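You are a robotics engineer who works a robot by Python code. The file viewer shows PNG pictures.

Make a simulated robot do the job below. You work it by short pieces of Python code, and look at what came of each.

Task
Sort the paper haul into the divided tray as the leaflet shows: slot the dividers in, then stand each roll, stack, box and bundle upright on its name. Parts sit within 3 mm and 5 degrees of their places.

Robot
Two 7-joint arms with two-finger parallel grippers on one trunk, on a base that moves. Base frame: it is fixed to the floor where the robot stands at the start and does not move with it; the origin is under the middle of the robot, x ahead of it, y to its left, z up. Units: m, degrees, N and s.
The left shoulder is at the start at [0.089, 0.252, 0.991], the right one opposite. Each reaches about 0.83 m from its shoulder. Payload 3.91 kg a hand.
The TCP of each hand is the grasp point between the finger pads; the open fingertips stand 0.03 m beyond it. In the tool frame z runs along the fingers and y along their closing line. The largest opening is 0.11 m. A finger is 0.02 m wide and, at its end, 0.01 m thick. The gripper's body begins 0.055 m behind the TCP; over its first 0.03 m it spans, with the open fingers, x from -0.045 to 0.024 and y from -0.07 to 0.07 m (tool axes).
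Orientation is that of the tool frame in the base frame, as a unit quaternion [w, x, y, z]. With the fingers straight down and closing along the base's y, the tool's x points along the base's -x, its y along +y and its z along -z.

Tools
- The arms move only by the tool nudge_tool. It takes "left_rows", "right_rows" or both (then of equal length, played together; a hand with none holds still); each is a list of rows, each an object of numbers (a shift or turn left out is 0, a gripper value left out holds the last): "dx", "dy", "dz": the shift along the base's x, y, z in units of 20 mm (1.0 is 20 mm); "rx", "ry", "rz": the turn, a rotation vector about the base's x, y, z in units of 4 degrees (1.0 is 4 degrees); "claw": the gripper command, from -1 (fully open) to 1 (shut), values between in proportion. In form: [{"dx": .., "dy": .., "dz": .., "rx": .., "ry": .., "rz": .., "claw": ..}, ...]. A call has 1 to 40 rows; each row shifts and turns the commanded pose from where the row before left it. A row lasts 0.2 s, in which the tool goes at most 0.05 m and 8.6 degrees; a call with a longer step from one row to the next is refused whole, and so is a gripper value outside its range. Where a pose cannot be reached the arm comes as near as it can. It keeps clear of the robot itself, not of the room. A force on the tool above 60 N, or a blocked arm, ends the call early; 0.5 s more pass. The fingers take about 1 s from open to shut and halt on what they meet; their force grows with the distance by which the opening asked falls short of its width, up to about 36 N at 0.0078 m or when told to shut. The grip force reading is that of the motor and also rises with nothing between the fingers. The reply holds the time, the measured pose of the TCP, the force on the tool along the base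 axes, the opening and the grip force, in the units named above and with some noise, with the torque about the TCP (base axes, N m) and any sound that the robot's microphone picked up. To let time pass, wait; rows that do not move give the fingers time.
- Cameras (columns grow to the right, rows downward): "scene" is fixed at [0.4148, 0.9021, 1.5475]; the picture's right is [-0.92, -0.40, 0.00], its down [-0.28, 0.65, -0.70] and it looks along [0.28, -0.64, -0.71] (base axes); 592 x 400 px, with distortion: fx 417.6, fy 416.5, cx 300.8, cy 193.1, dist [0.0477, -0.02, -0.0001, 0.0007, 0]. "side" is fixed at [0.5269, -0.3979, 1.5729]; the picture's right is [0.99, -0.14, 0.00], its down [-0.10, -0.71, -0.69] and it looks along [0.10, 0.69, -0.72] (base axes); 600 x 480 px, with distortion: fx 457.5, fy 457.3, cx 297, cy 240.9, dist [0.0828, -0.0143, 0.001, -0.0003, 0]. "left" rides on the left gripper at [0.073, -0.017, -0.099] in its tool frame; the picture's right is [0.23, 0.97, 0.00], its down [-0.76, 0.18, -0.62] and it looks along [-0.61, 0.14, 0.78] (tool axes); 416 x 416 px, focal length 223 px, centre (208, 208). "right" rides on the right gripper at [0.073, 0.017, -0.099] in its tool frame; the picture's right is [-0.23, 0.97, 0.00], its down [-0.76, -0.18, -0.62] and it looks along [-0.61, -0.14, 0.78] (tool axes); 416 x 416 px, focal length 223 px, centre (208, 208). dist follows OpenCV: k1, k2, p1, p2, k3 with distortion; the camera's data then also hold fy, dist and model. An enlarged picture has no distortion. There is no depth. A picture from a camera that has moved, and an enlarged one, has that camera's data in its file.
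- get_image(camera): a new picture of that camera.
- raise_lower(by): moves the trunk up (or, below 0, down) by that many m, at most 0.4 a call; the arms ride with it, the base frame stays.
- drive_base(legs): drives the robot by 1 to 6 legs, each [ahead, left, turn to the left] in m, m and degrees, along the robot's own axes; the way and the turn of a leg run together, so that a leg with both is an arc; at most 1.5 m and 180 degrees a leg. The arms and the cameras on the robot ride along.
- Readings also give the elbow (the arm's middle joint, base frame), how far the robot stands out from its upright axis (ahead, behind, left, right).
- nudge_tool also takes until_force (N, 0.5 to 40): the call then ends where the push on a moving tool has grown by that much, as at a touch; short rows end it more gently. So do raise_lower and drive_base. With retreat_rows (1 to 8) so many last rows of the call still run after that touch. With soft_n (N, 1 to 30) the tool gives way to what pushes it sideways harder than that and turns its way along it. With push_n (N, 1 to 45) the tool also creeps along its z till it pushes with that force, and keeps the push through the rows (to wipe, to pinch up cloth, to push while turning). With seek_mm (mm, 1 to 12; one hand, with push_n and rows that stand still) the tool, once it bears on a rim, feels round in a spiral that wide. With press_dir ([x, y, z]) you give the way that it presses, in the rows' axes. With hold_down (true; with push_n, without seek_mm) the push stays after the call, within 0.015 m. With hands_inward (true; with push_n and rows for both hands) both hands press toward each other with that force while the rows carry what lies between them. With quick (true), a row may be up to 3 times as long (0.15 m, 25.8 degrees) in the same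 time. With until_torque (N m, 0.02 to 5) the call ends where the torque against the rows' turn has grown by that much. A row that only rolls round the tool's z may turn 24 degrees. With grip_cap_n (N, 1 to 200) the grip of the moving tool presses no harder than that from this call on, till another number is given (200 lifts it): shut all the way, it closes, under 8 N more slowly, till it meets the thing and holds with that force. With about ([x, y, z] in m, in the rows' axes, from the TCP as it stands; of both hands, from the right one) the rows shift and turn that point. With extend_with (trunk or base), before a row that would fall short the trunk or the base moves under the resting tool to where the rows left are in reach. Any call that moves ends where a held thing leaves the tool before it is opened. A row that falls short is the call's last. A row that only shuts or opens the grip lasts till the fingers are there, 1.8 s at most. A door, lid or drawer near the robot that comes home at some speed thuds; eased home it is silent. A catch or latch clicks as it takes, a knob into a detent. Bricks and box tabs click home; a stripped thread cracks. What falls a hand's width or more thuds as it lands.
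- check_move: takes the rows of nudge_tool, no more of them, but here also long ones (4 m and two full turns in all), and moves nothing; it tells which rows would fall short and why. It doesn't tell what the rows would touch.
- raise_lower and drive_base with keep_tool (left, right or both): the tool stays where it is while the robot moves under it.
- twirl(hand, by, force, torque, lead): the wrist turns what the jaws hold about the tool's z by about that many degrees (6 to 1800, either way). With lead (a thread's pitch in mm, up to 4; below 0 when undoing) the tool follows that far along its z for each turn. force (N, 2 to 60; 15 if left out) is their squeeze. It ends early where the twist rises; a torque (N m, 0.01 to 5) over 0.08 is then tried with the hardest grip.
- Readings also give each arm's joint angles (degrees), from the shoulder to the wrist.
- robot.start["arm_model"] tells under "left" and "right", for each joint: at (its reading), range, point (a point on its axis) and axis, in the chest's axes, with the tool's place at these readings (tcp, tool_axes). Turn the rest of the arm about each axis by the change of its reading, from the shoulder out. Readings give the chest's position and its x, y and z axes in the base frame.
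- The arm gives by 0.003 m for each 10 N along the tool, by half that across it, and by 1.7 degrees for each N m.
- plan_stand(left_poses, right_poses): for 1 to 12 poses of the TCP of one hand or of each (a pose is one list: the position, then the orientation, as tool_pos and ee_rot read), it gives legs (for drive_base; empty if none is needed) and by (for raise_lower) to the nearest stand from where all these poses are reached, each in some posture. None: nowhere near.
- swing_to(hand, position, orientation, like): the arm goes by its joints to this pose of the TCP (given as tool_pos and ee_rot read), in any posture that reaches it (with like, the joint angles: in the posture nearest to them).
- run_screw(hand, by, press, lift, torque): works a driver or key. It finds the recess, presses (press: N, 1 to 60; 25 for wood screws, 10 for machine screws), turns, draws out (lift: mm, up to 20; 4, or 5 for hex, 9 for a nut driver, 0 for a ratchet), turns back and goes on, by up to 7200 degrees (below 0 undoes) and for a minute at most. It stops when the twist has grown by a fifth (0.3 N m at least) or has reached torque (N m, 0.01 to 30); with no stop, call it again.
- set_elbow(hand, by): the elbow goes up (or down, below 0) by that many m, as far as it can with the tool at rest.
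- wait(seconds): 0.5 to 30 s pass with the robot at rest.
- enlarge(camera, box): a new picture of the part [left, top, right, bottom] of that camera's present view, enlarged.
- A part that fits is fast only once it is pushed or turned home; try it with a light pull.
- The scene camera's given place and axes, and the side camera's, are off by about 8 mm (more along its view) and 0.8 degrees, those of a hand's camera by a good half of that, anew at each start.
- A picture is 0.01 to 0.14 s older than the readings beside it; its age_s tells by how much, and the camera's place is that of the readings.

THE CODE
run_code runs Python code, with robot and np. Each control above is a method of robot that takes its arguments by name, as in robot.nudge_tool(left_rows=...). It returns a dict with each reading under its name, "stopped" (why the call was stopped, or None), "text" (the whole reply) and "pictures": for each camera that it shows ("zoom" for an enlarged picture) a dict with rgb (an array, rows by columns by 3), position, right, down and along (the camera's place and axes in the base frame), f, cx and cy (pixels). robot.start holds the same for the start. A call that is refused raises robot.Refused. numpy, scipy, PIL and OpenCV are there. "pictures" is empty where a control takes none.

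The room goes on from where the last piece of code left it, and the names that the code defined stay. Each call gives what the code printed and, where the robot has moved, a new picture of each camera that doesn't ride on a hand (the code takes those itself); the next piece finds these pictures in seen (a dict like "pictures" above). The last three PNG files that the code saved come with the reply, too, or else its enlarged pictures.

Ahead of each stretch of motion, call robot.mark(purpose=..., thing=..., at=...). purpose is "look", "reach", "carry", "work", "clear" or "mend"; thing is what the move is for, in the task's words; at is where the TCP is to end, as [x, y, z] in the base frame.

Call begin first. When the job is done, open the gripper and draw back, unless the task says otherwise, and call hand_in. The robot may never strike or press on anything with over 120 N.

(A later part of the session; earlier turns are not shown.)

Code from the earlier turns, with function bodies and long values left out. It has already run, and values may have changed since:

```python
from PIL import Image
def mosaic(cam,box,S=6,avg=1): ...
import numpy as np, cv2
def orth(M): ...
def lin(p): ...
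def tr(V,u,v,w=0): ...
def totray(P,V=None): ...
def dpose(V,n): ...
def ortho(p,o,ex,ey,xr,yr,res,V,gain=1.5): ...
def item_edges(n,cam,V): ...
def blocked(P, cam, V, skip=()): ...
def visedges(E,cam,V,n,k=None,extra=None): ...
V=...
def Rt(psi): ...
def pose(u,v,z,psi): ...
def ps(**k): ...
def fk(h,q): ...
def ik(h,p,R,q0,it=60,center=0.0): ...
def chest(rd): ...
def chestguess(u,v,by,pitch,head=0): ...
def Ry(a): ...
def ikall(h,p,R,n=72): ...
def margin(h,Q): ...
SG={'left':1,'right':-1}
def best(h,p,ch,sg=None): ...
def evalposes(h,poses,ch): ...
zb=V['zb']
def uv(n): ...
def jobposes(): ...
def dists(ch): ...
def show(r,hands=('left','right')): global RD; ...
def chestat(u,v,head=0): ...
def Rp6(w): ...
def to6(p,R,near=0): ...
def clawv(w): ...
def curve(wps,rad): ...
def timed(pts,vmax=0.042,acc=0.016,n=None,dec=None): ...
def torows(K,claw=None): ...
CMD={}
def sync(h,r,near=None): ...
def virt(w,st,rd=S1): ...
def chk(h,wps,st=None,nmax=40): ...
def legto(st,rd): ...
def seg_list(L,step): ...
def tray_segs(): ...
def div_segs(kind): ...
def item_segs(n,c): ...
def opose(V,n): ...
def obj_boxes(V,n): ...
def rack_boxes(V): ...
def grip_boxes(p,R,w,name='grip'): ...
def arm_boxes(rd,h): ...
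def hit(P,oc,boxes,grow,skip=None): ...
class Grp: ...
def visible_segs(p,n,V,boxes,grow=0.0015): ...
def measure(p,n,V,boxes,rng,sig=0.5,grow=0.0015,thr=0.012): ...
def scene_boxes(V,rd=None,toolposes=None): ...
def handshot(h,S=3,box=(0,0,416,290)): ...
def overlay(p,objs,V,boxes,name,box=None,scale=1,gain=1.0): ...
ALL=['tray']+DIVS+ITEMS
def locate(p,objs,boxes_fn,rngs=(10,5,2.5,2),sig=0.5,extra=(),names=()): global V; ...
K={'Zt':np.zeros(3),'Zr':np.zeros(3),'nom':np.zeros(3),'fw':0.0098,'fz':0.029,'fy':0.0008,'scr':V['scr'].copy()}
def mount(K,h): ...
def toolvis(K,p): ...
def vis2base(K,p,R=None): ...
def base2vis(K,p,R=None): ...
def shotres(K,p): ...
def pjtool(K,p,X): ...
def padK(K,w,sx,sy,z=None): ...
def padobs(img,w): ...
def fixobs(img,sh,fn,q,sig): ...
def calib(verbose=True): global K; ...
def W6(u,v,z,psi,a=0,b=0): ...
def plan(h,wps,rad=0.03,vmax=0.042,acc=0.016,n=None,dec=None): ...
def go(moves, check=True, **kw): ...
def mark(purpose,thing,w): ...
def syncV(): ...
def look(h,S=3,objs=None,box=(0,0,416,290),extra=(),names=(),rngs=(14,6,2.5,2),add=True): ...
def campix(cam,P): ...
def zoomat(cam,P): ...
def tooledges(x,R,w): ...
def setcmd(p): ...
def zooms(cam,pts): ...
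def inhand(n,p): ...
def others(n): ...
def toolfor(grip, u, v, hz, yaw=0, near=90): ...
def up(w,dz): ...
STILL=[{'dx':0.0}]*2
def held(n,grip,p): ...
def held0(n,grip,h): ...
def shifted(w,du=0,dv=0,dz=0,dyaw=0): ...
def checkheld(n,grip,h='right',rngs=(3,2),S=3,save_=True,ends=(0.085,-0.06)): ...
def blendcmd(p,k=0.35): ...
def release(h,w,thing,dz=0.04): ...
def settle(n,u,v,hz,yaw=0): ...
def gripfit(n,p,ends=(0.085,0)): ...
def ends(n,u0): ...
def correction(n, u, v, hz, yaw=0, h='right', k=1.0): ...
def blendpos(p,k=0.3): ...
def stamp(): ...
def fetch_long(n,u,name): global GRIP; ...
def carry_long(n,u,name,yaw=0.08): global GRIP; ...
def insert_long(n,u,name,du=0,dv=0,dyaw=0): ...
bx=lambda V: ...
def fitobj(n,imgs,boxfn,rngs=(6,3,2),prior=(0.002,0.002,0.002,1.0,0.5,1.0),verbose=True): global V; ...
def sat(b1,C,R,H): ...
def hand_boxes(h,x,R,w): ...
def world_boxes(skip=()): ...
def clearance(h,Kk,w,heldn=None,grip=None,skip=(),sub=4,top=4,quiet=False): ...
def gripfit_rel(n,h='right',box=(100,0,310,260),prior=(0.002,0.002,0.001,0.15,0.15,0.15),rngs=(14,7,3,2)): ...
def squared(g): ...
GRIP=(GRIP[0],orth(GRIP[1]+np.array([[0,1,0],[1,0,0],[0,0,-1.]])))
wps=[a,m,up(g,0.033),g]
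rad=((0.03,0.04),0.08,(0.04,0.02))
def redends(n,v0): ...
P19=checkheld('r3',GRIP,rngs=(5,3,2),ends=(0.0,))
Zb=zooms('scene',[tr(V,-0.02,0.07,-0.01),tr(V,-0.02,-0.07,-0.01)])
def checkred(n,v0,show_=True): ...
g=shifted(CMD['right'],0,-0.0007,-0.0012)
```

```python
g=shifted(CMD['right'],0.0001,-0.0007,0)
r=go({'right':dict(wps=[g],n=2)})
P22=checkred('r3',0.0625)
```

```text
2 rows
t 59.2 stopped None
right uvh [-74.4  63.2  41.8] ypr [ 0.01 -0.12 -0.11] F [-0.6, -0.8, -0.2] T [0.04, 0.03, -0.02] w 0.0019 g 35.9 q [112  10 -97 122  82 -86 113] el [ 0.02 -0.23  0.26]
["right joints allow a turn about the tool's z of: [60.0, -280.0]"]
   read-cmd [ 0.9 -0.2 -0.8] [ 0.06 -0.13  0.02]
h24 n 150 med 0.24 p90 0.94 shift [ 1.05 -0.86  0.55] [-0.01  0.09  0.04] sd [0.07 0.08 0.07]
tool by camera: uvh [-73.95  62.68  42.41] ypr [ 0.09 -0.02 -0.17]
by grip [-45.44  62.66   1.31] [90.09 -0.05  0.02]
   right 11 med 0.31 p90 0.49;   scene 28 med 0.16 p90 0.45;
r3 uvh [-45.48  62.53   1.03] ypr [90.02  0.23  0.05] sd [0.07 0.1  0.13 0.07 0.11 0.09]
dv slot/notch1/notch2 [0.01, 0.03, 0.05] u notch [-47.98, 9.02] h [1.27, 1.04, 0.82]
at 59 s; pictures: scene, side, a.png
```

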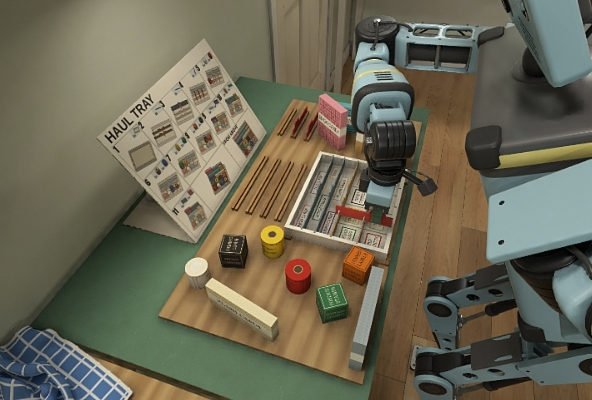

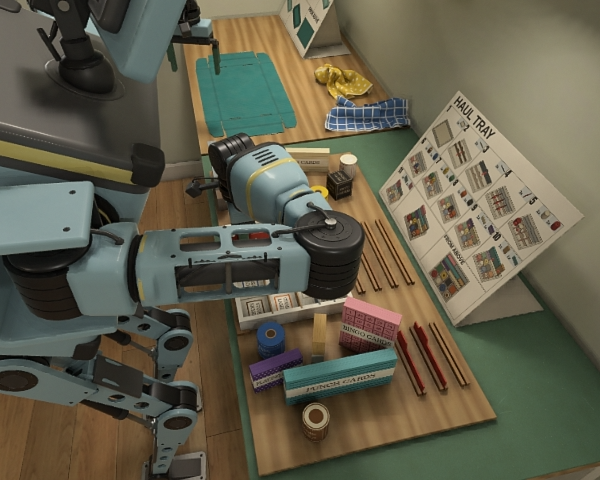

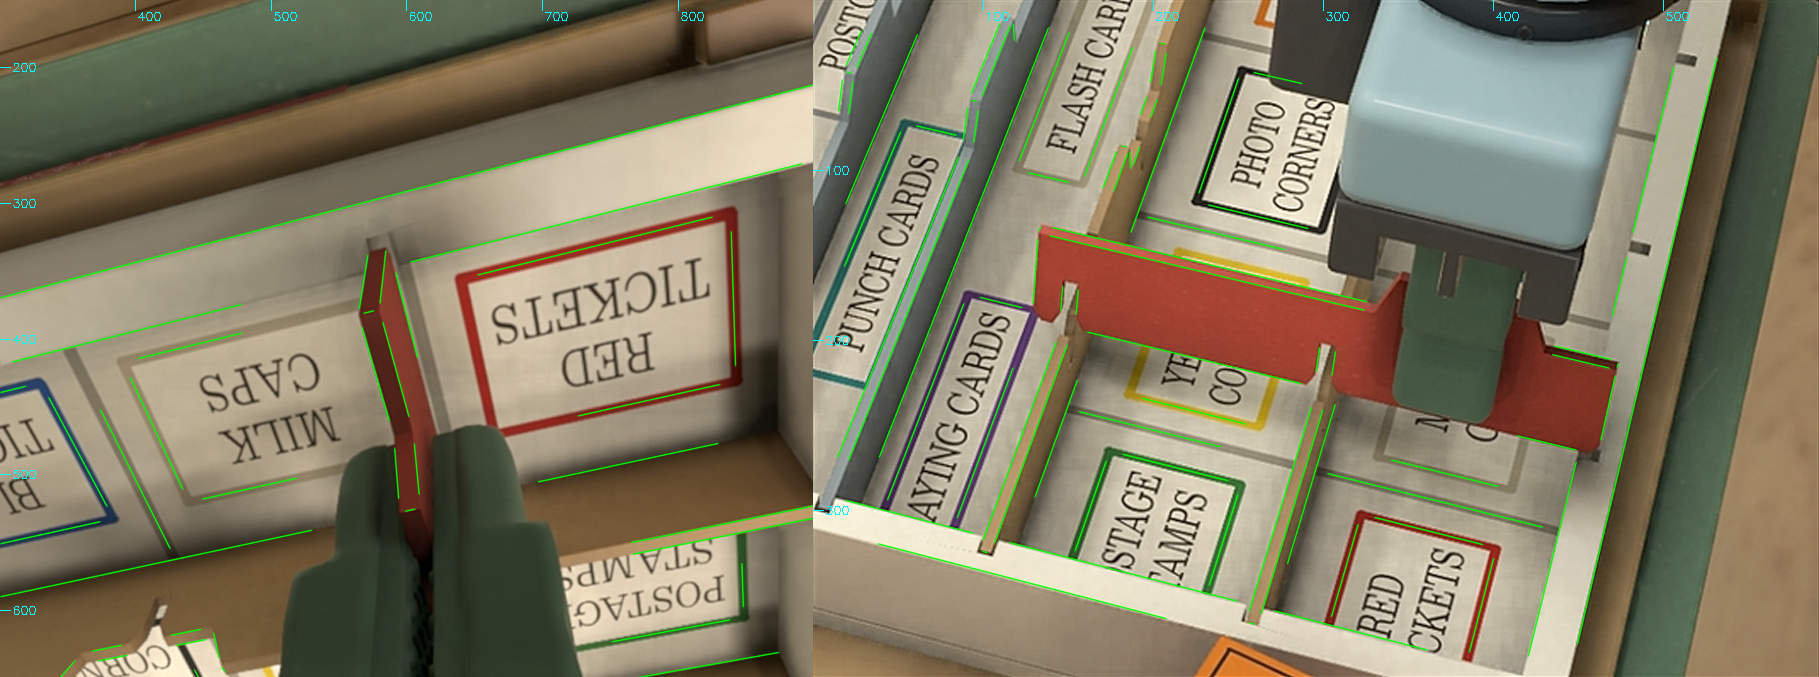

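```python
def insert_red(n,v0,du=0,dv=0):
    hz=totray(V[n][:3])[2]
    a=shifted(CMD['right'],du,dv,-0.001);g=shifted(a,0,0,-(hz+0.028)+0.001);mark('carry','red divider',g)
    r=go({'right':dict(wps=[a,g],rad=0.0003,vmax=0.005,acc=0.0015,dec=0.003,post=STILL[:1])},until_force=6)
    if not r['stopped']: return checkred(n,v0)
P23=insert_red('r3',0.0625)
```

```text
10 rows
t 61.4 stopped None
right uvh [-73.5  63.1  12. ] ypr [ 0.01 -0.12 -0.22] F [0.9, -0.2, 0.4] T [0.02, -0.02, 0.01] w 0.0019 g 36.1 q [ 110    9 -100  120   78  -84  112] el [ 0.01 -0.23  0.24]
["right joints allow a turn about the tool's z of: [60.0, -280.0]"]
   read-cmd [ 1.8 -0.2 -1.5] [ 0.06 -0.13 -0.1 ]
h25 n 90 med 0.3 p90 0.72 shift [0.65 0.84 0.23] [-0.05 -0.12  0.16] sd [0.07 0.13 0.08]
tool by camera: uvh [-73.74  62.65  12.67] ypr [ 0.08 -0.14 -0.3 ]
by grip [-45.13  62.54 -28.36] [90.08 -0.18  0.14]
   right 3 med 0.08 p90 0.21;   scene 20 med 0.13 p90 0.29;
r3 uvh [-45.18  62.46 -28.19] ypr [90.06 -0.1   0.17] sd [0.11 0.14 0.17 0.08 0.13 0.09]
dv slot/notch1/notch2 [-0.11, -0.04, 0.02] u notch [-47.68, 9.32] h [-28.29, -28.19, -28.09]
at 61 s; pictures: scene, side, a.png
```

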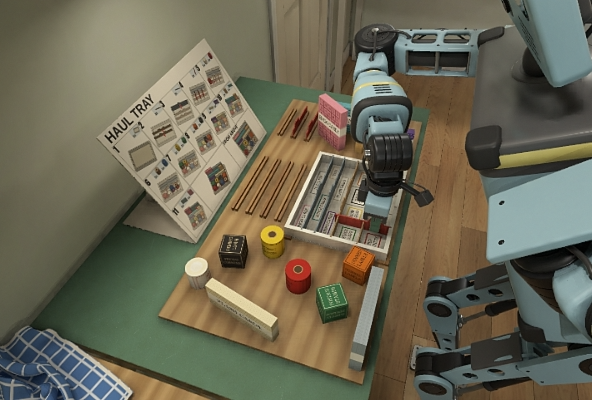

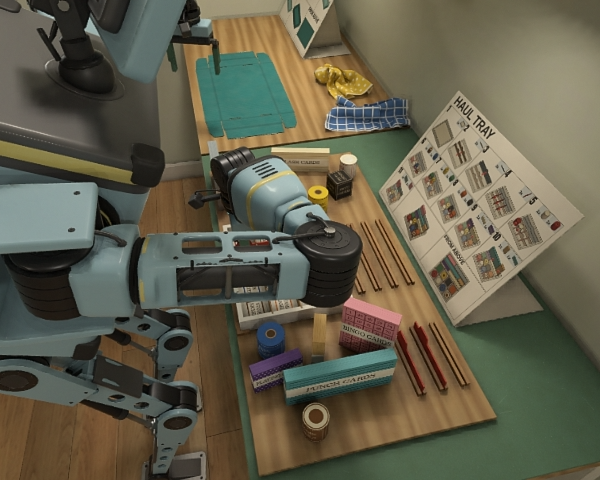

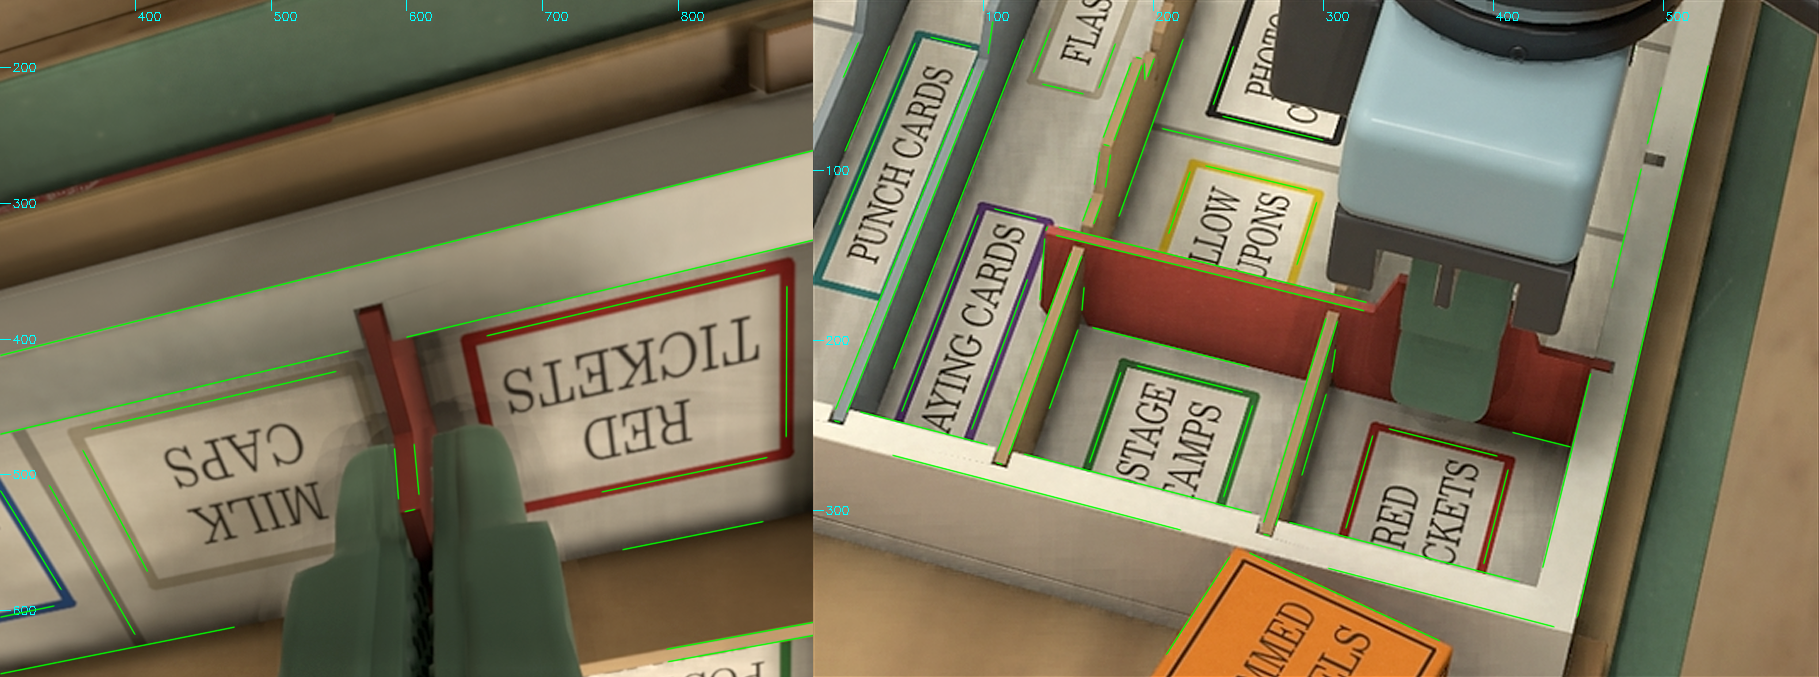

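```python
settle('r3',-0.0453,0.0625,-0.028,90)
def plan_red_fetch(u):
    g=W6(u,-0.297,zb+0.043,-90);a=up(CMD['right'],0.075)
    m=W6(0.205,-0.095,zb+0.135,-60);b=up(g,0.075)
    return g,dict(wps=[a,m,b,g],rad=((0.035,0.04),0.07,(0.04,0.025)),vmax=0.044,dec=0.006)
g,mv=plan_red_fetch(0.212)
pr=clearance('right',plan('right',mv['wps'],mv['rad'],0.044,dec=0.006),0.016,top=7)
a=up(CMD['right'],0.10);b=up(g,0.14)
mv2=dict(wps=[a,b,g],rad=((0.06,0.06),(0.06,0.05)),vmax=0.044,dec=0.006)
pr=clearance('right',plan('right',mv2['wps'],mv2['rad'],0.044,dec=0.006),0.016,top=7)
```

```text
20 rows; nearest: [(('tip', 'rack'), np.float64(4.7), 'row', np.float64(20.0)), (('tip', 'r3'), np.float64(5.7), 'row', np.float64(1.8)), (('finger', 'r3'), np.float64(5.7), 'row', np.float64(0.2)), (('tip', 'r2'), np.float64(6.6), 'row', np.float64(17.5)), (('upper', 'bingo'), np.float64(13.4), 'row', np.float64(20.0)), (('finger', 'r2'), np.float64(14.7), 'row', np.float64(20.0)), (('finger', 'b1'), np.float64(14.8), 'row', np.float64(1.0))]
  min per row [6, 6, 6, 41, 49, 50, 52, 54, 55, 69, 61, 58, 38, 33, 33, 23, 14, 7, 7, 5]
21 rows; nearest: [(('tip', 'rack'), np.float64(4.7), 'row', np.float64(21.0)), (('tip', 'r3'), np.float64(5.7), 'row', np.float64(2.0)), (('finger', 'r3'), np.float64(5.7), 'row', np.float64(0.2)), (('tip', 'r2'), np.float64(6.6), 'row', np.float64(18.5)), (('upper', 'bingo'), np.float64(13.4), 'row', np.float64(21.0)), (('finger', 'r2'), np.float64(14.7), 'row', np.float64(21.0)), (('finger', 'b1'), np.float64(14.8), 'row', np.float64(1.0))]
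  min per row [6, 6, 6, 43, 71, 78, 81, 72, 40, 19, 15, 17, 20, 21, 34, 48, 22, 13, 7, 7, 5]
at 61 s; pictures: none, as the robot has not moved
```

```python
release('right',0.016,'red divider')
def fetch_red(n,u):
    global GRIP
    g,mv=plan_red_fetch(u);mark('reach','red divider',g);mv['post']=STILL[:1]+[{'claw':1.0}]
    r=go({'right':mv})
    GRIP=gripfit_rel(n,box=(100,0,310,260))
fetch_red('r2',0.2118)
```

```text
t 62.0 stopped None
right uvh [-73.5  63.1  12. ] ypr [ 0.01 -0.12 -0.22] F [-0.3, -0.8, 0.7] T [0.04, 0.02, 0.0] w 0.0157 g 0.1 q [ 110    9 -100  120   78  -84  112] el [ 0.01 -0.23  0.24]
["right joints allow a turn about the tool's z of: [60.0, -280.0]"]
22 rows
t 66.8 stopped None
right uvh [ 211.4 -297.5    7.6] ypr [-89.97  -0.06   0.41] F [0.3, -0.1, -0.9] T [0.02, -0.05, -0.02] w 0.0009 g 35.9 q [108  46 -91  75  86 -80 120] el [-0.07 -0.42  0.25]
["right joints allow a turn about the tool's z of: [50.0, -290.0]"]
   read-cmd [ 0.2 -0.2 -0.9] [ 0.07 -0.07  0.4 ]
   right 16 med 0.17 p90 0.39;
r2 uvh [ 211.39 -264.36  -34.18] ypr [-0.07 -0.01 -0.35] sd [0.09 0.21 0.84 0.1  0.14 0.11]
grip [34.15  0.19 41.38] [[-0.002, 1.0, 0.0034], [1.0, 0.0021, -0.0058], [-0.0058, 0.0033, -1.0]]
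at 67 s; pictures: scene, side, a.png
```

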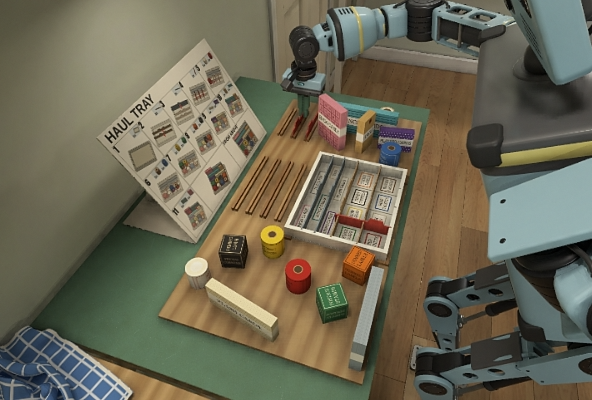

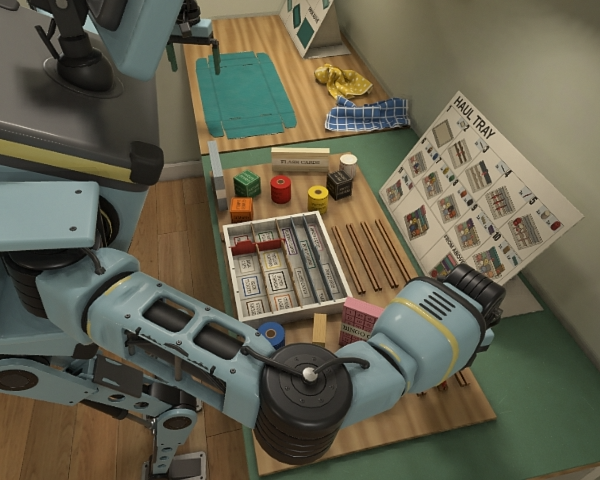

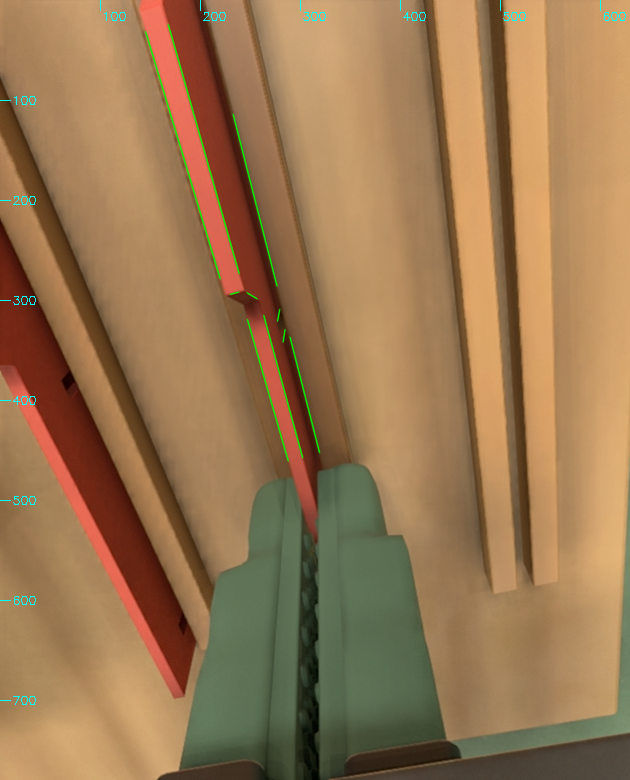

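```python
def plan_red_carry(n,v0,off):
    global GRIP
    GRIP=squared(GRIP);GRIP=(GRIP[0],orth(GRIP[1]+np.array([[0,1,0],[1,0,0],[0,0,-1.]])))
    g=shifted(toolfor(GRIP,-0.0455,v0,0.0028,90,near=0),*off)
    a=CMD['right'].copy();a[2]=g[2]+0.05
    m=W6(0.215,-0.115,g[2]+0.045,-70)
    mv=dict(wps=[a,m,up(g,0.033),g],rad=((0.04,0.04),0.07,(0.04,0.02)),vmax=0.038,dec=0.006,post=STILL)
    pr=clearance('right',plan('right',mv['wps'],mv['rad'],vmax=0.038,dec=0.006),0.002,n,GRIP,top=8);return g,mv,pr
g,mv,pr=plan_red_carry('r2',0,(-0.0011,0.002,0))
assert pr[10:-14].min()>0.012
mark('carry','red divider',up(g,-0.031));r=go({'right':mv})
P24=checkred('r2',0)
```

```text
21 rows; nearest: [(('r2', 'rack'), np.float64(0.1), 'row', np.float64(0.0)), (('r2', 'b2'), np.float64(2.7), 'row', np.float64(21.0)), (('r2', 'tray'), np.float64(2.8), 'row', np.float64(21.0)), (('r2', 'b1'), np.float64(2.9), 'row', np.float64(21.0)), (('tip', 'rack'), np.float64(4.7), 'row', np.float64(0.0)), (('tip', 'b2'), np.float64(9.8), 'row', np.float64(21.0)), (('upper', 'bingo'), np.float64(13.3), 'row', np.float64(0.0)), (('body', 'bingo'), np.float64(19.1), 'row', np.float64(2.2))]
  min per row [0, 3, 19, 36, 43, 44, 47, 47, 45, 32, 31, 30, 29, 28, 27, 26, 23, 18, 12, 7, 3]
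23 rows
t 71.5 stopped None
right uvh [-10.3   2.1  43. ] ypr [ 0.24 -0.1   0.35] F [0.0, 0.1, 0.0] T [0.0, 0.04, 0.0] w 0.0009 g 36.1 q [112  23 -95 120  83 -86  97] el [-0.   -0.3   0.26]
["right joints allow a turn about the tool's z of: [70.0, -270.0]"]
   read-cmd [ 2.5  0.4 -0.8] [ 0.29 -0.11  0.26]
h27 n 242 med 0.35 p90 1.16 shift [-1.51  0.02  0.33] [ 0.04 -0.17 -0.02] sd [0.06 0.05 0.04]
tool by camera: uvh [-10.08   2.01  43.79] ypr [ 0.23 -0.08  0.13]
by grip [-44.33   1.76   2.49] [90.23  0.03  0.08]
   right 14 med 0.35 p90 1.03;   scene 28 med 0.25 p90 1.16;
r2 uvh [-44.05   1.7    1.55] ypr [90.25 -0.17  0.03] sd [0.08 0.05 0.11 0.07 0.14 0.08]
dv slot/notch1/notch2 [1.43, 1.69, 1.94] u notch [-46.55, 10.45] h [1.37, 1.54, 1.71]
at 72 s; pictures: scene, side, a.png
```

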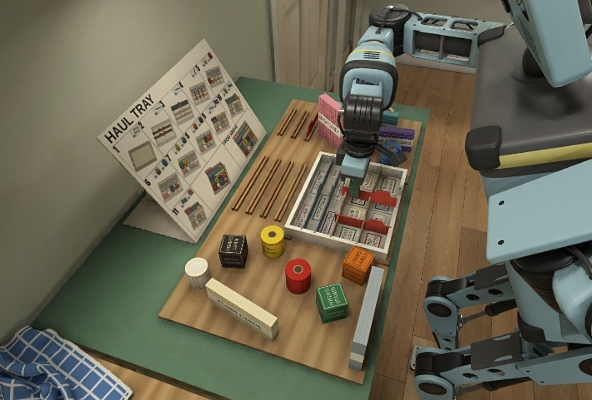

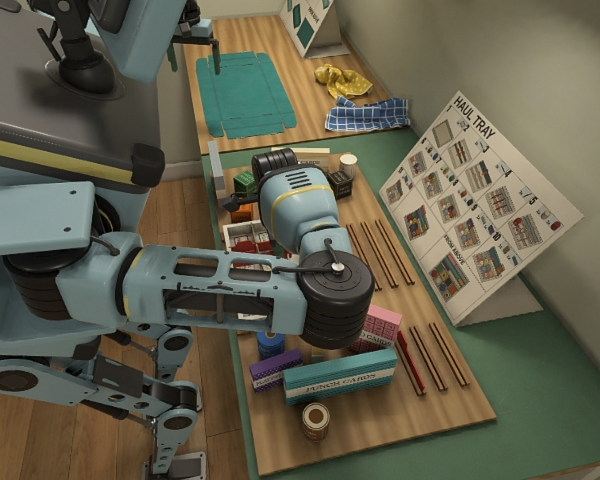

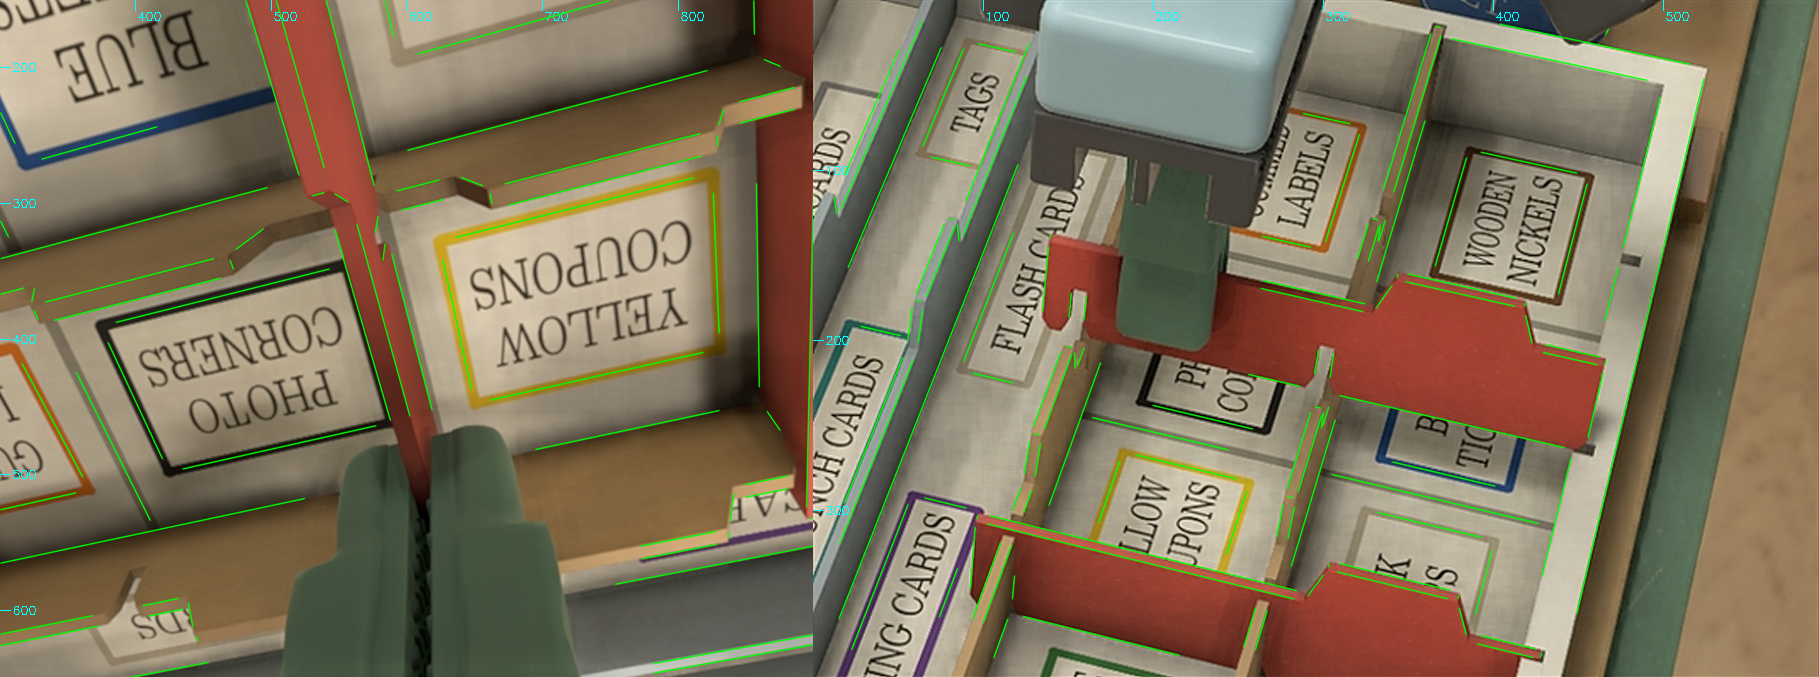

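```python
def checkred(n,v0,show_=True):
    held0(n,GRIP,'right')
    p=look('right',objs=['tray']);held(n,GRIP,p);print('by grip',np.round(totray(V[n][:3])*1000,2),np.round(V[n][3:]-[V['Tyaw'],0,0],2))
    o,R=dpose(V,n);Z=zooms('scene',[o+R@[0,0,0.014]])
    fitobj(n,[p]+Z,p['bx'],rngs=(4,2.5,2),prior=(0.001,0.001,0.001,0.1,0.5,0.1));redends(n,v0)
    B=p['bx'](V);a=overlay(p,ALL,V,B,None,box=[250,0,850,500],scale=1.356);b=overlay(Z[0],ALL,V,B,None,scale=1.7,gain=1.2)
    Image.fromarray(np.hstack([a[:677],b[:677]])).save('a.png');p['Z']=Z;return p
g=shifted(CMD['right'],-0.0013,-0.0017,0,-0.1)
r=go({'right':dict(wps=[g],n=2,post=STILL[:1])})
P25=checkred('r2',0)
```

```text
3 rows
t 72.2 stopped None
right uvh [-11.9  -0.5  42.3] ypr [ 0.24 -0.1   0.35] F [-0.3, 0.0, 0.1] T [-0.01, 0.01, 0.02] w 0.0009 g 35.9 q [112  23 -95 120  83 -86  98] el [-0.   -0.3   0.26]
["right joints allow a turn about the tool's z of: [70.0, -270.0]"]
   read-cmd [ 2.2 -0.5 -1.5] [ 0.39 -0.11  0.26]
h28 n 59 med 0.12 p90 0.37 shift [1.45 0.3  0.08] [ 0.04 -0.12  0.08] sd [0.16 0.12 0.09]
tool by camera: uvh [-11.98  -0.47  43.9 ] ypr [ 0.2  -0.12  0.1 ]
by grip [-46.2   -0.73   2.59] [90.2   0.    0.12]
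   right 16 med 0.32 p90 0.99;   scene 26 med 0.19 p90 0.71;
r2 uvh [-45.96  -0.8    1.51] ypr [90.23 -0.16  0.09] sd [0.08 0.05 0.11 0.07 0.14 0.08]
dv slot/notch1/notch2 [-1.04, -0.81, -0.59] u notch [-48.46, 8.54] h [1.33, 1.5, 1.66]
at 72 s; pictures: scene, side, a.png
```

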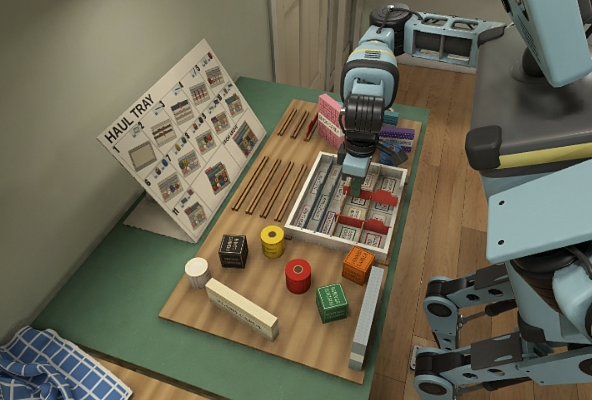

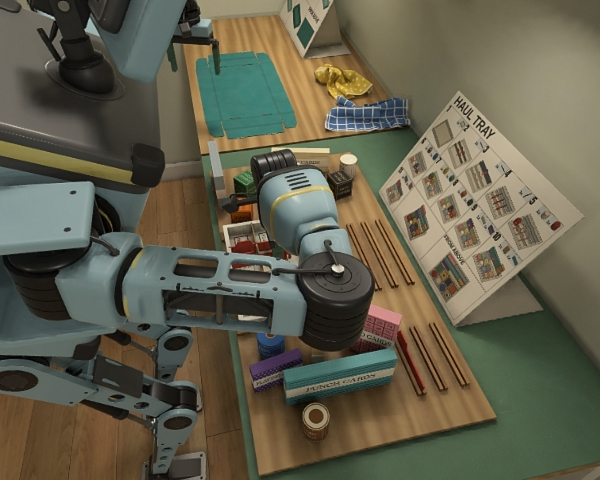

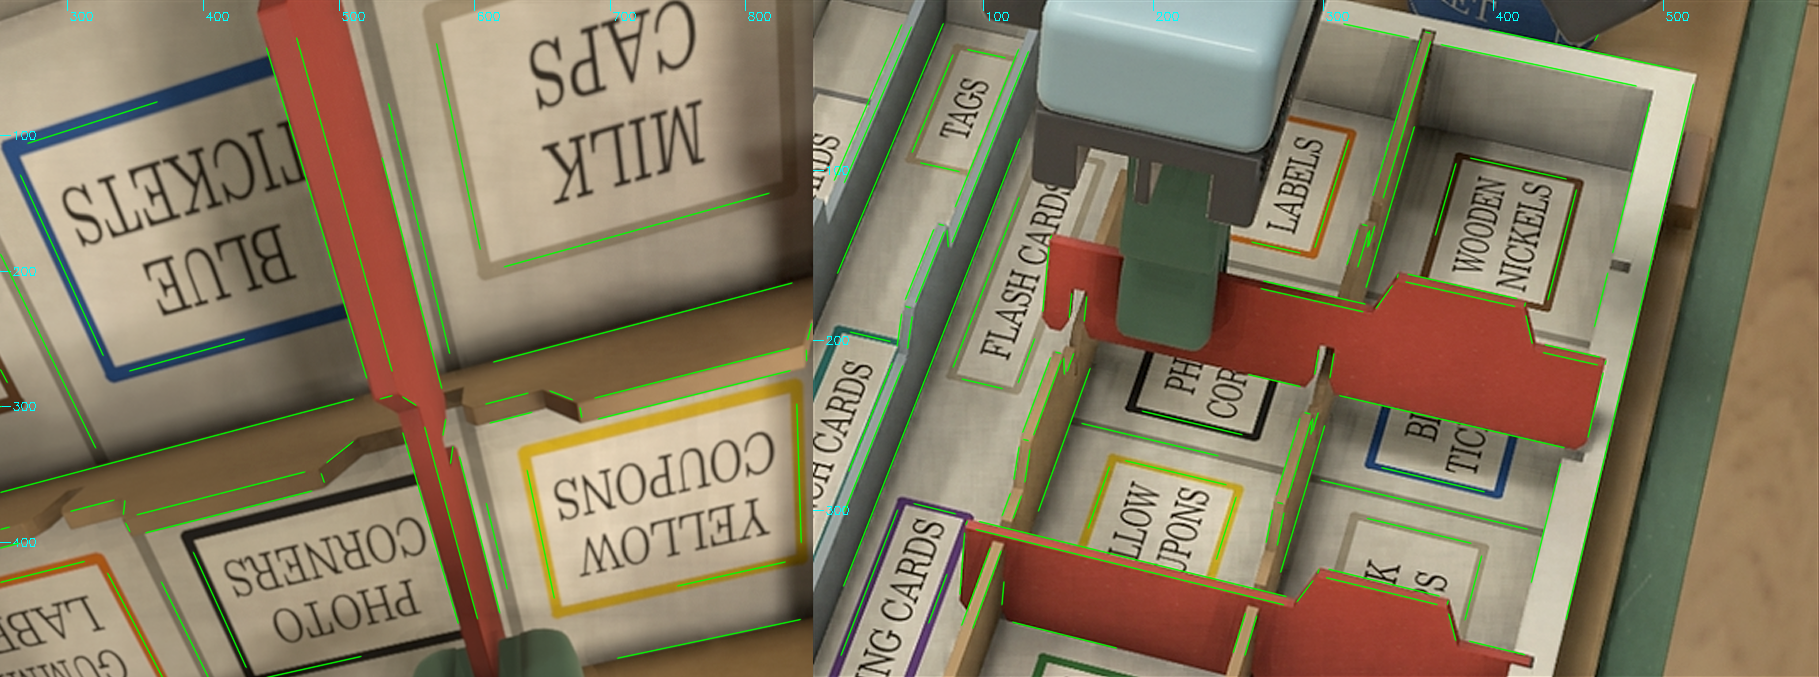

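```python
GRIP=inhand('r2',P25)
g=shifted(CMD['right'],0.0003,0.00105,-0.0003)
r=go({'right':dict(wps=[g],n=3)})
P26=checkred('r2',0)
```

```text
3 rows
t 72.9 stopped None
right uvh [-12.7   0.7  42.7] ypr [ 0.24 -0.1   0.35] F [0.4, -0.9, 0.1] T [0.01, -0.03, 0.0] w 0.0009 g 36.1 q [112  23 -95 120  83 -86  98] el [-0.   -0.31  0.26]
["right joints allow a turn about the tool's z of: [70.0, -270.0]"]
   read-cmd [ 1.1 -0.5 -0.8] [ 0.39 -0.11  0.26]
h29 n 60 med 0.14 p90 0.37 shift [ 0.49 -1.02  1.41] [-0.07 -0.18  0.09] sd [0.16 0.12 0.09]
tool by camera: uvh [-12.39   0.63  43.89] ypr [ 0.26 -0.12  0.12]
by grip [-46.39   0.26   1.51] [90.28 -0.14  0.08]
   right 16 med 0.45 p90 0.9;   scene 28 med 0.2 p90 1.53;
r2 uvh [-46.37   0.26   1.54] ypr [90.3  -0.18  0.07] sd [0.07 0.05 0.11 0.07 0.14 0.08]
dv slot/notch1/notch2 [-0.05, 0.25, 0.55] u notch [-48.87, 8.13] h [1.35, 1.53, 1.71]
at 73 s; pictures: scene, side, a.png
```

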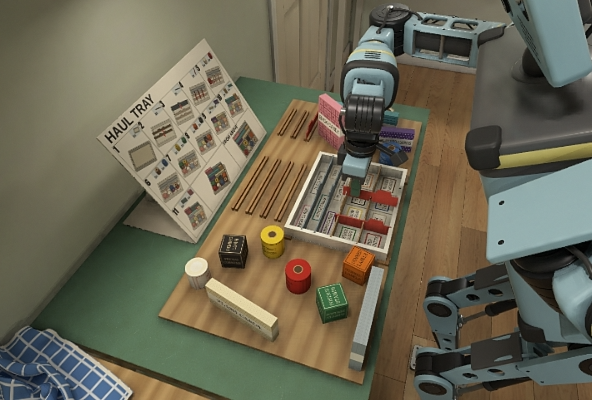

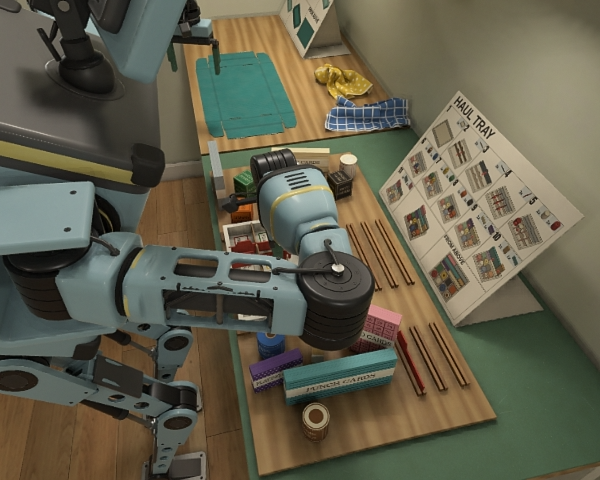

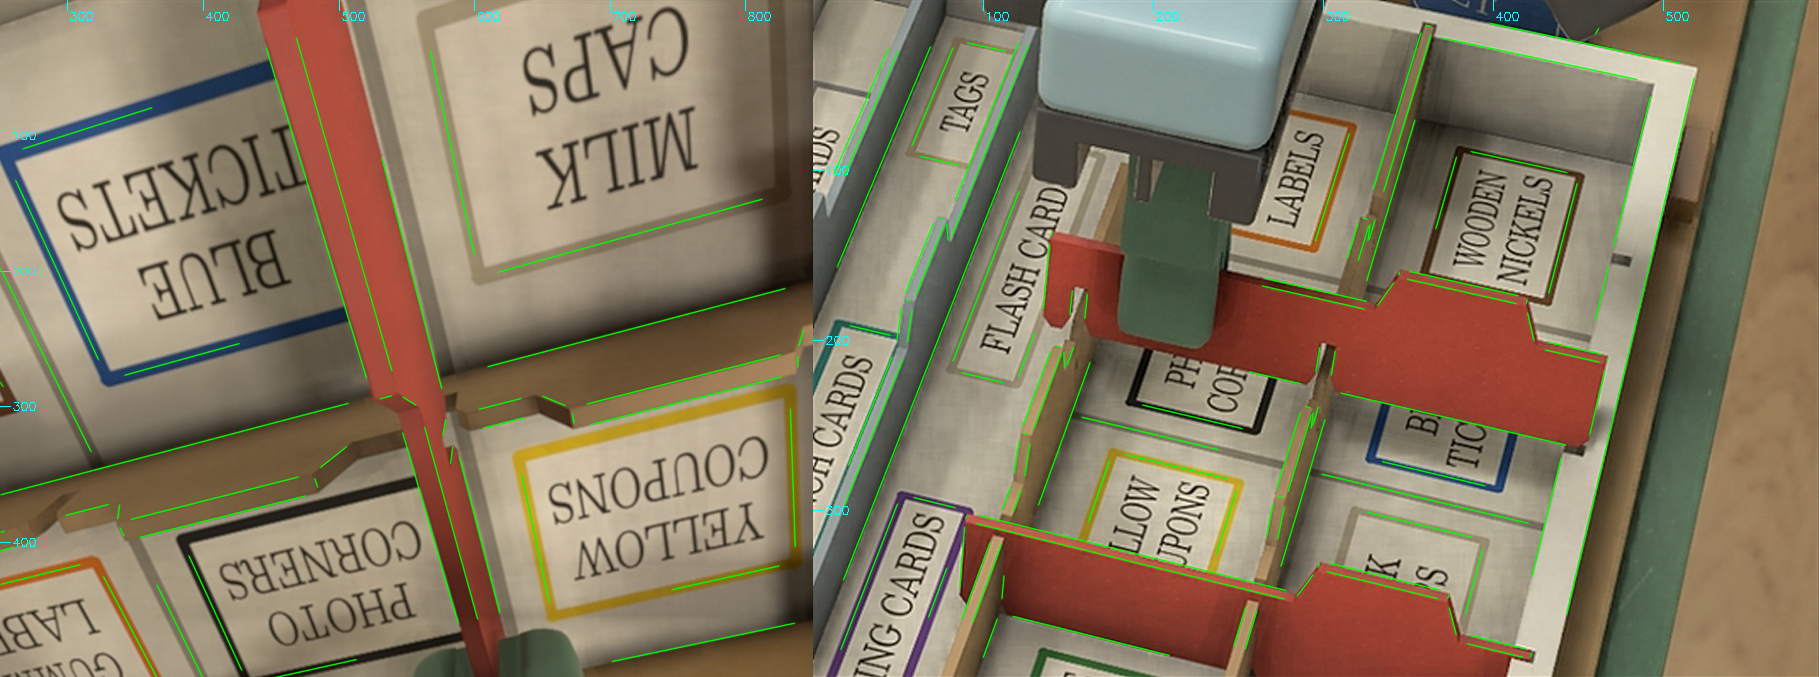

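```python
P27=insert_red('r2',0,du=0.0004)
```

```text
10 rows
t 75.1 stopped None
right uvh [-12.9   1.3  13.4] ypr [ 0.24 -0.1   0.35] F [-0.3, 0.0, 0.2] T [-0.01, 0.02, 0.04] w 0.0009 g 36.0 q [109  22 -98 119  79 -84  97] el [ 0.   -0.3   0.24]
["right joints allow a turn about the tool's z of: [80.0, -270.0]"]
   read-cmd [ 0.4  0.1 -0.5] [ 0.39 -0.11  0.26]
h30 n 43 med 0.11 p90 0.28 shift [ 0.49 -0.44  0.24] [-0.02 -0.18  0.06] sd [0.14 0.11 0.08]
tool by camera: uvh [-12.05   0.9   14.13] ypr [ 0.25 -0.1   0.11]
by grip [-46.03   0.55 -28.26] [90.28 -0.15  0.07]
   right 14 med 0.22 p90 0.88;   scene 16 med 0.14 p90 1.11;
r2 uvh [-46.05   0.55 -28.29] ypr [90.32 -0.12  0.05] sd [0.11 0.06 0.13 0.08 0.19 0.08]
dv slot/notch1/notch2 [0.22, 0.54, 0.86] u notch [-48.55, 8.45] h [-28.42, -28.29, -28.17]
at 75 s; pictures: scene, side, a.png
```

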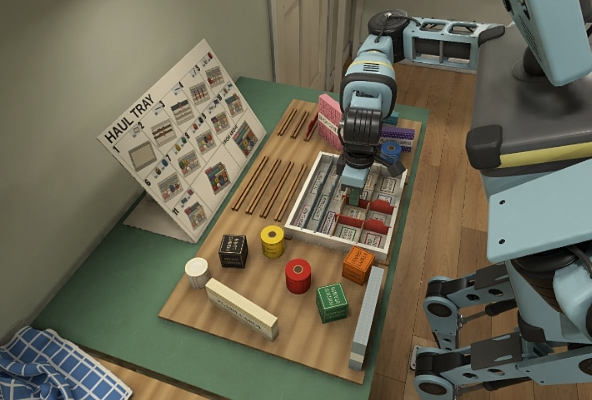

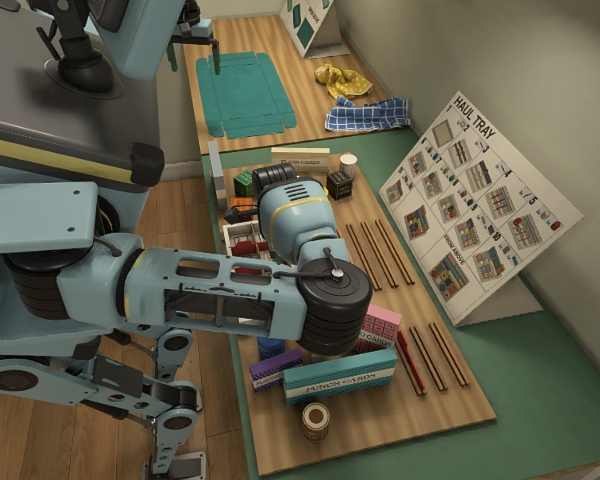

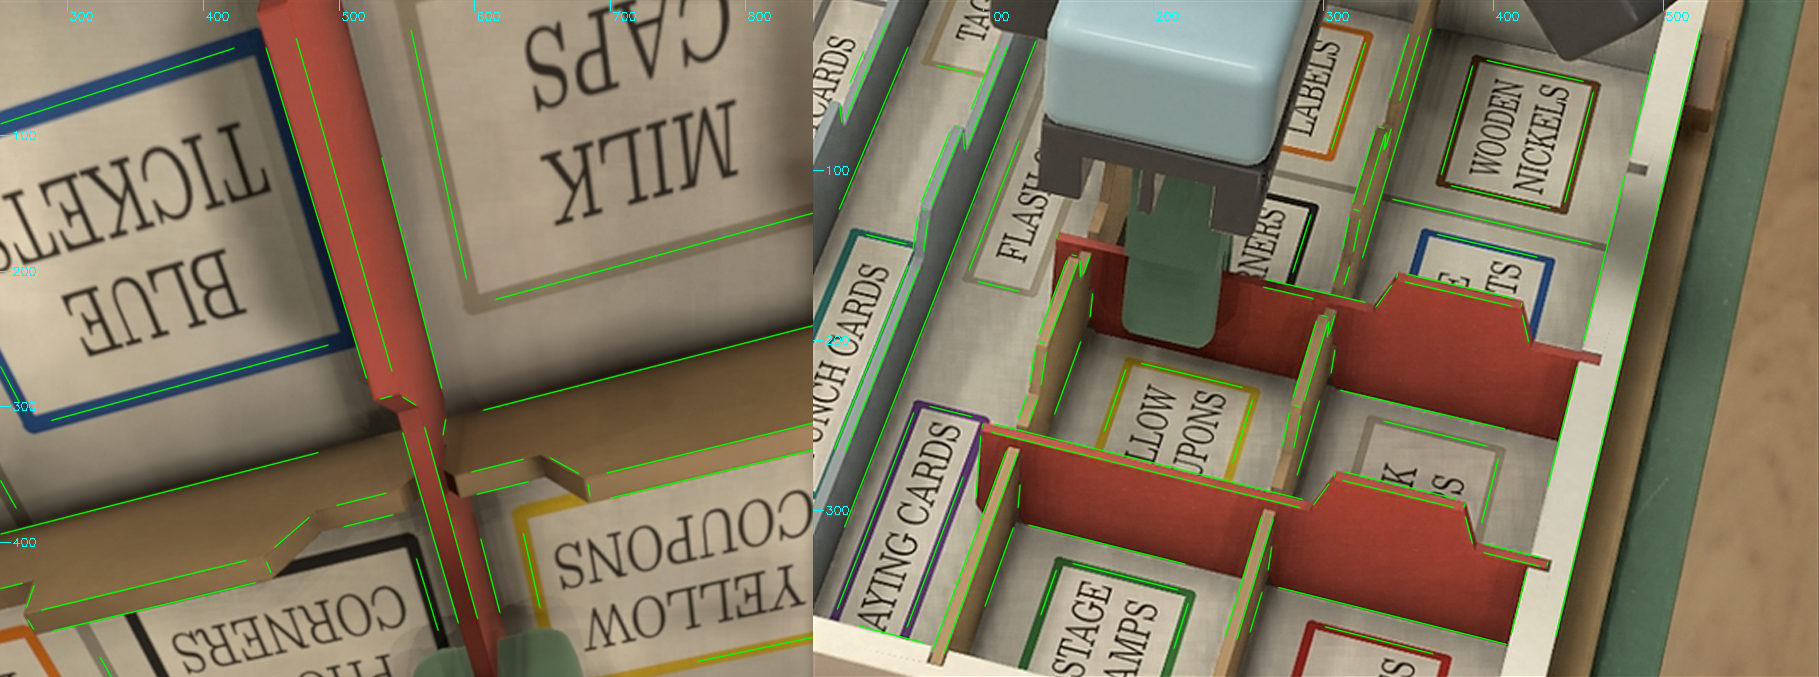

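```python
settle('r2',-0.0458,0.0003,-0.028,90)
x,R=toolvis(K,P27)
Gm=mosaic('scene',[325,110,425,200],S=6);Gm['cam']='scene'
ims=[ortho(Gm,x+R@[0,yy,0],R[:,0],-R[:,2],(-0.07,0.12),(-0.04,0.2),0.0003,V,2.2) for yy in(0.05,0.017)]
Image.fromarray(np.hstack(ims)).save('a.png')
g,mv=plan_red_fetch(0.172)
pr=clearance('right',plan('right',mv['wps'],mv['rad'],0.044,dec=0.006),0.016,top=9)
```

```text
20 rows; nearest: [(('upper', 'bingo'), np.float64(2.8), 'row', np.float64(20.0)), (('finger', 'bingo'), np.float64(3.7), 'row', np.float64(14.0)), (('tip', 'rack'), np.float64(4.7), 'row', np.float64(20.0)), (('tip', 'r2'), np.float64(5.6), 'row', np.float64(1.2)), (('tip', 'r1'), np.float64(6.6), 'row', np.float64(17.5)), (('tip', 'bingo'), np.float64(7.8), 'row', np.float64(14.0)), (('finger', 'b2'), np.float64(10.1), 'row', np.float64(0.0)), (('tip', 'b2'), np.float64(10.4), 'row', np.float64(0.0)), (('body', 'bingo'), np.float64(11.2), 'row', np.float64(16.8))]
  min per row [6, 6, 10, 40, 49, 51, 52, 54, 67, 63, 61, 48, 15, 4, 4, 17, 11, 7, 7, 3]
at 75 s; pictures: a.png
```

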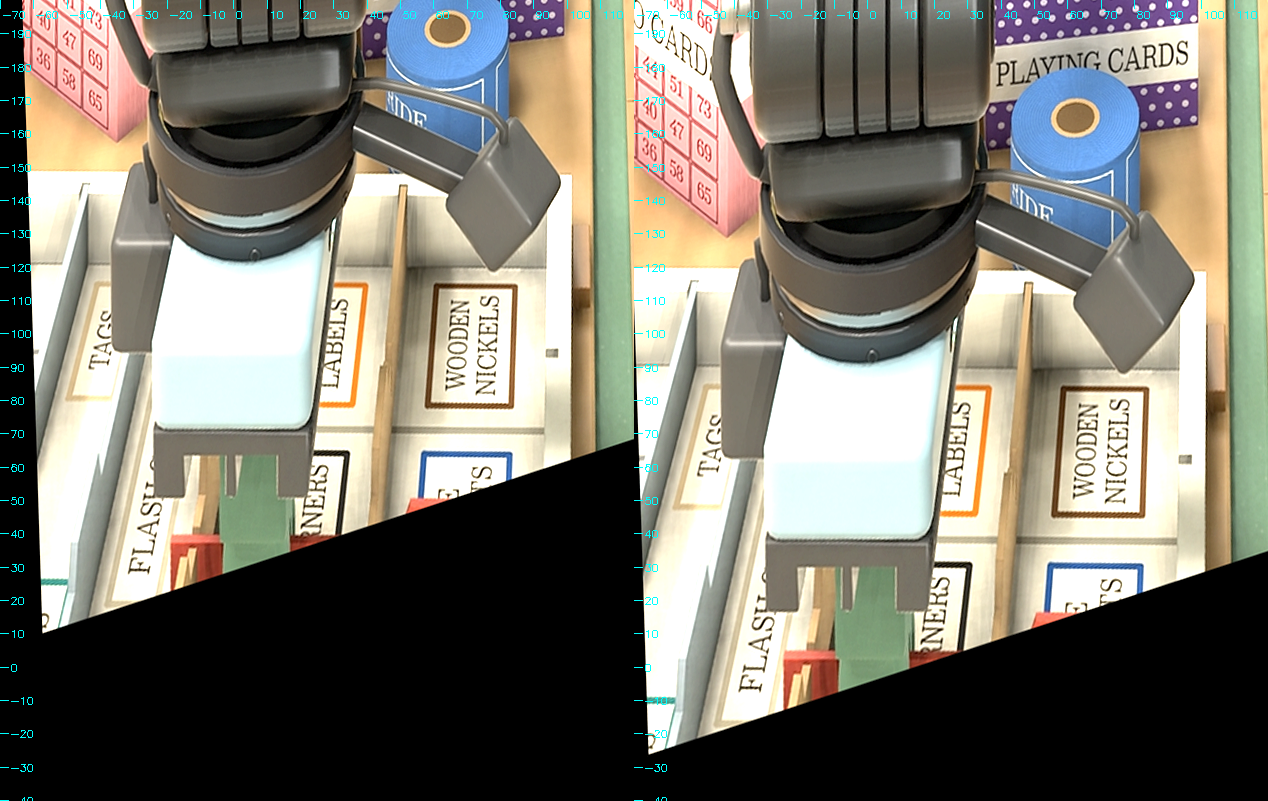

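```python
def hand_boxes(h,x,R,w):
    B=[('body',(0,0,-0.085),(0.0245,max(0.056,w/2+0.018),0.030)),('motor',(-0.035,0,-0.093),(0.011,0.025,0.022)),('wrist',(0,0,-0.165),(0.042,0.042,0.05)),('cam',(0.066,-SG[h]*0.017,-0.113),(0.034,0.022,0.026))]
    for s in(1,-1): B+=[('tip',(0,s*(w/2+0.0053),0.015),(0.0102,0.0053,0.015)),('finger',(0,s*(w/2+0.008),-0.022),(0.0105,0.008,0.022)),('holder',(0,s*(w/2+0.009),-0.05),(0.0125,0.0095,0.008))]
    return [(n,x+R@np.array(c),R,np.array(hh)) for n,c,hh in B]
g=W6(0.172,-0.298,zb+0.043,-90);a=up(CMD['right'],0.075)
mvf=dict(wps=[a,W6(0.225,-0.15,zb+0.17,-62),up(g,0.115),g],rad=((0.035,0.04),0.08,(0.035,0.035)),vmax=0.044,dec=0.006)
pr=clearance('right',plan('right',mvf['wps'],mvf['rad'],0.044,dec=0.006),0.016,top=9)
```

```text
20 rows; nearest: [(('tip', 'rack'), np.float64(4.7), 'row', np.float64(20.0)), (('tip', 'r2'), np.float64(5.6), 'row', np.float64(1.2)), (('tip', 'r1'), np.float64(6.6), 'row', np.float64(17.8)), (('finger', 'b2'), np.float64(10.1), 'row', np.float64(0.0)), (('tip', 'b2'), np.float64(10.4), 'row', np.float64(0.0)), (('body', 'bingo'), np.float64(11.7), 'row', np.float64(16.8)), (('finger', 'r2'), np.float64(14.3), 'row', np.float64(0.0)), (('finger', 'r1'), np.float64(14.8), 'row', np.float64(20.0)), (('body', 'punch'), np.float64(14.8), 'row', np.float64(20.0))]
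  min per row [6, 6, 10, 43, 55, 61, 67, 73, 84, 78, 59, 37, 15, 15, 21, 19, 12, 7, 7, 5]
at 75 s; pictures: none, as the robot has not moved
```

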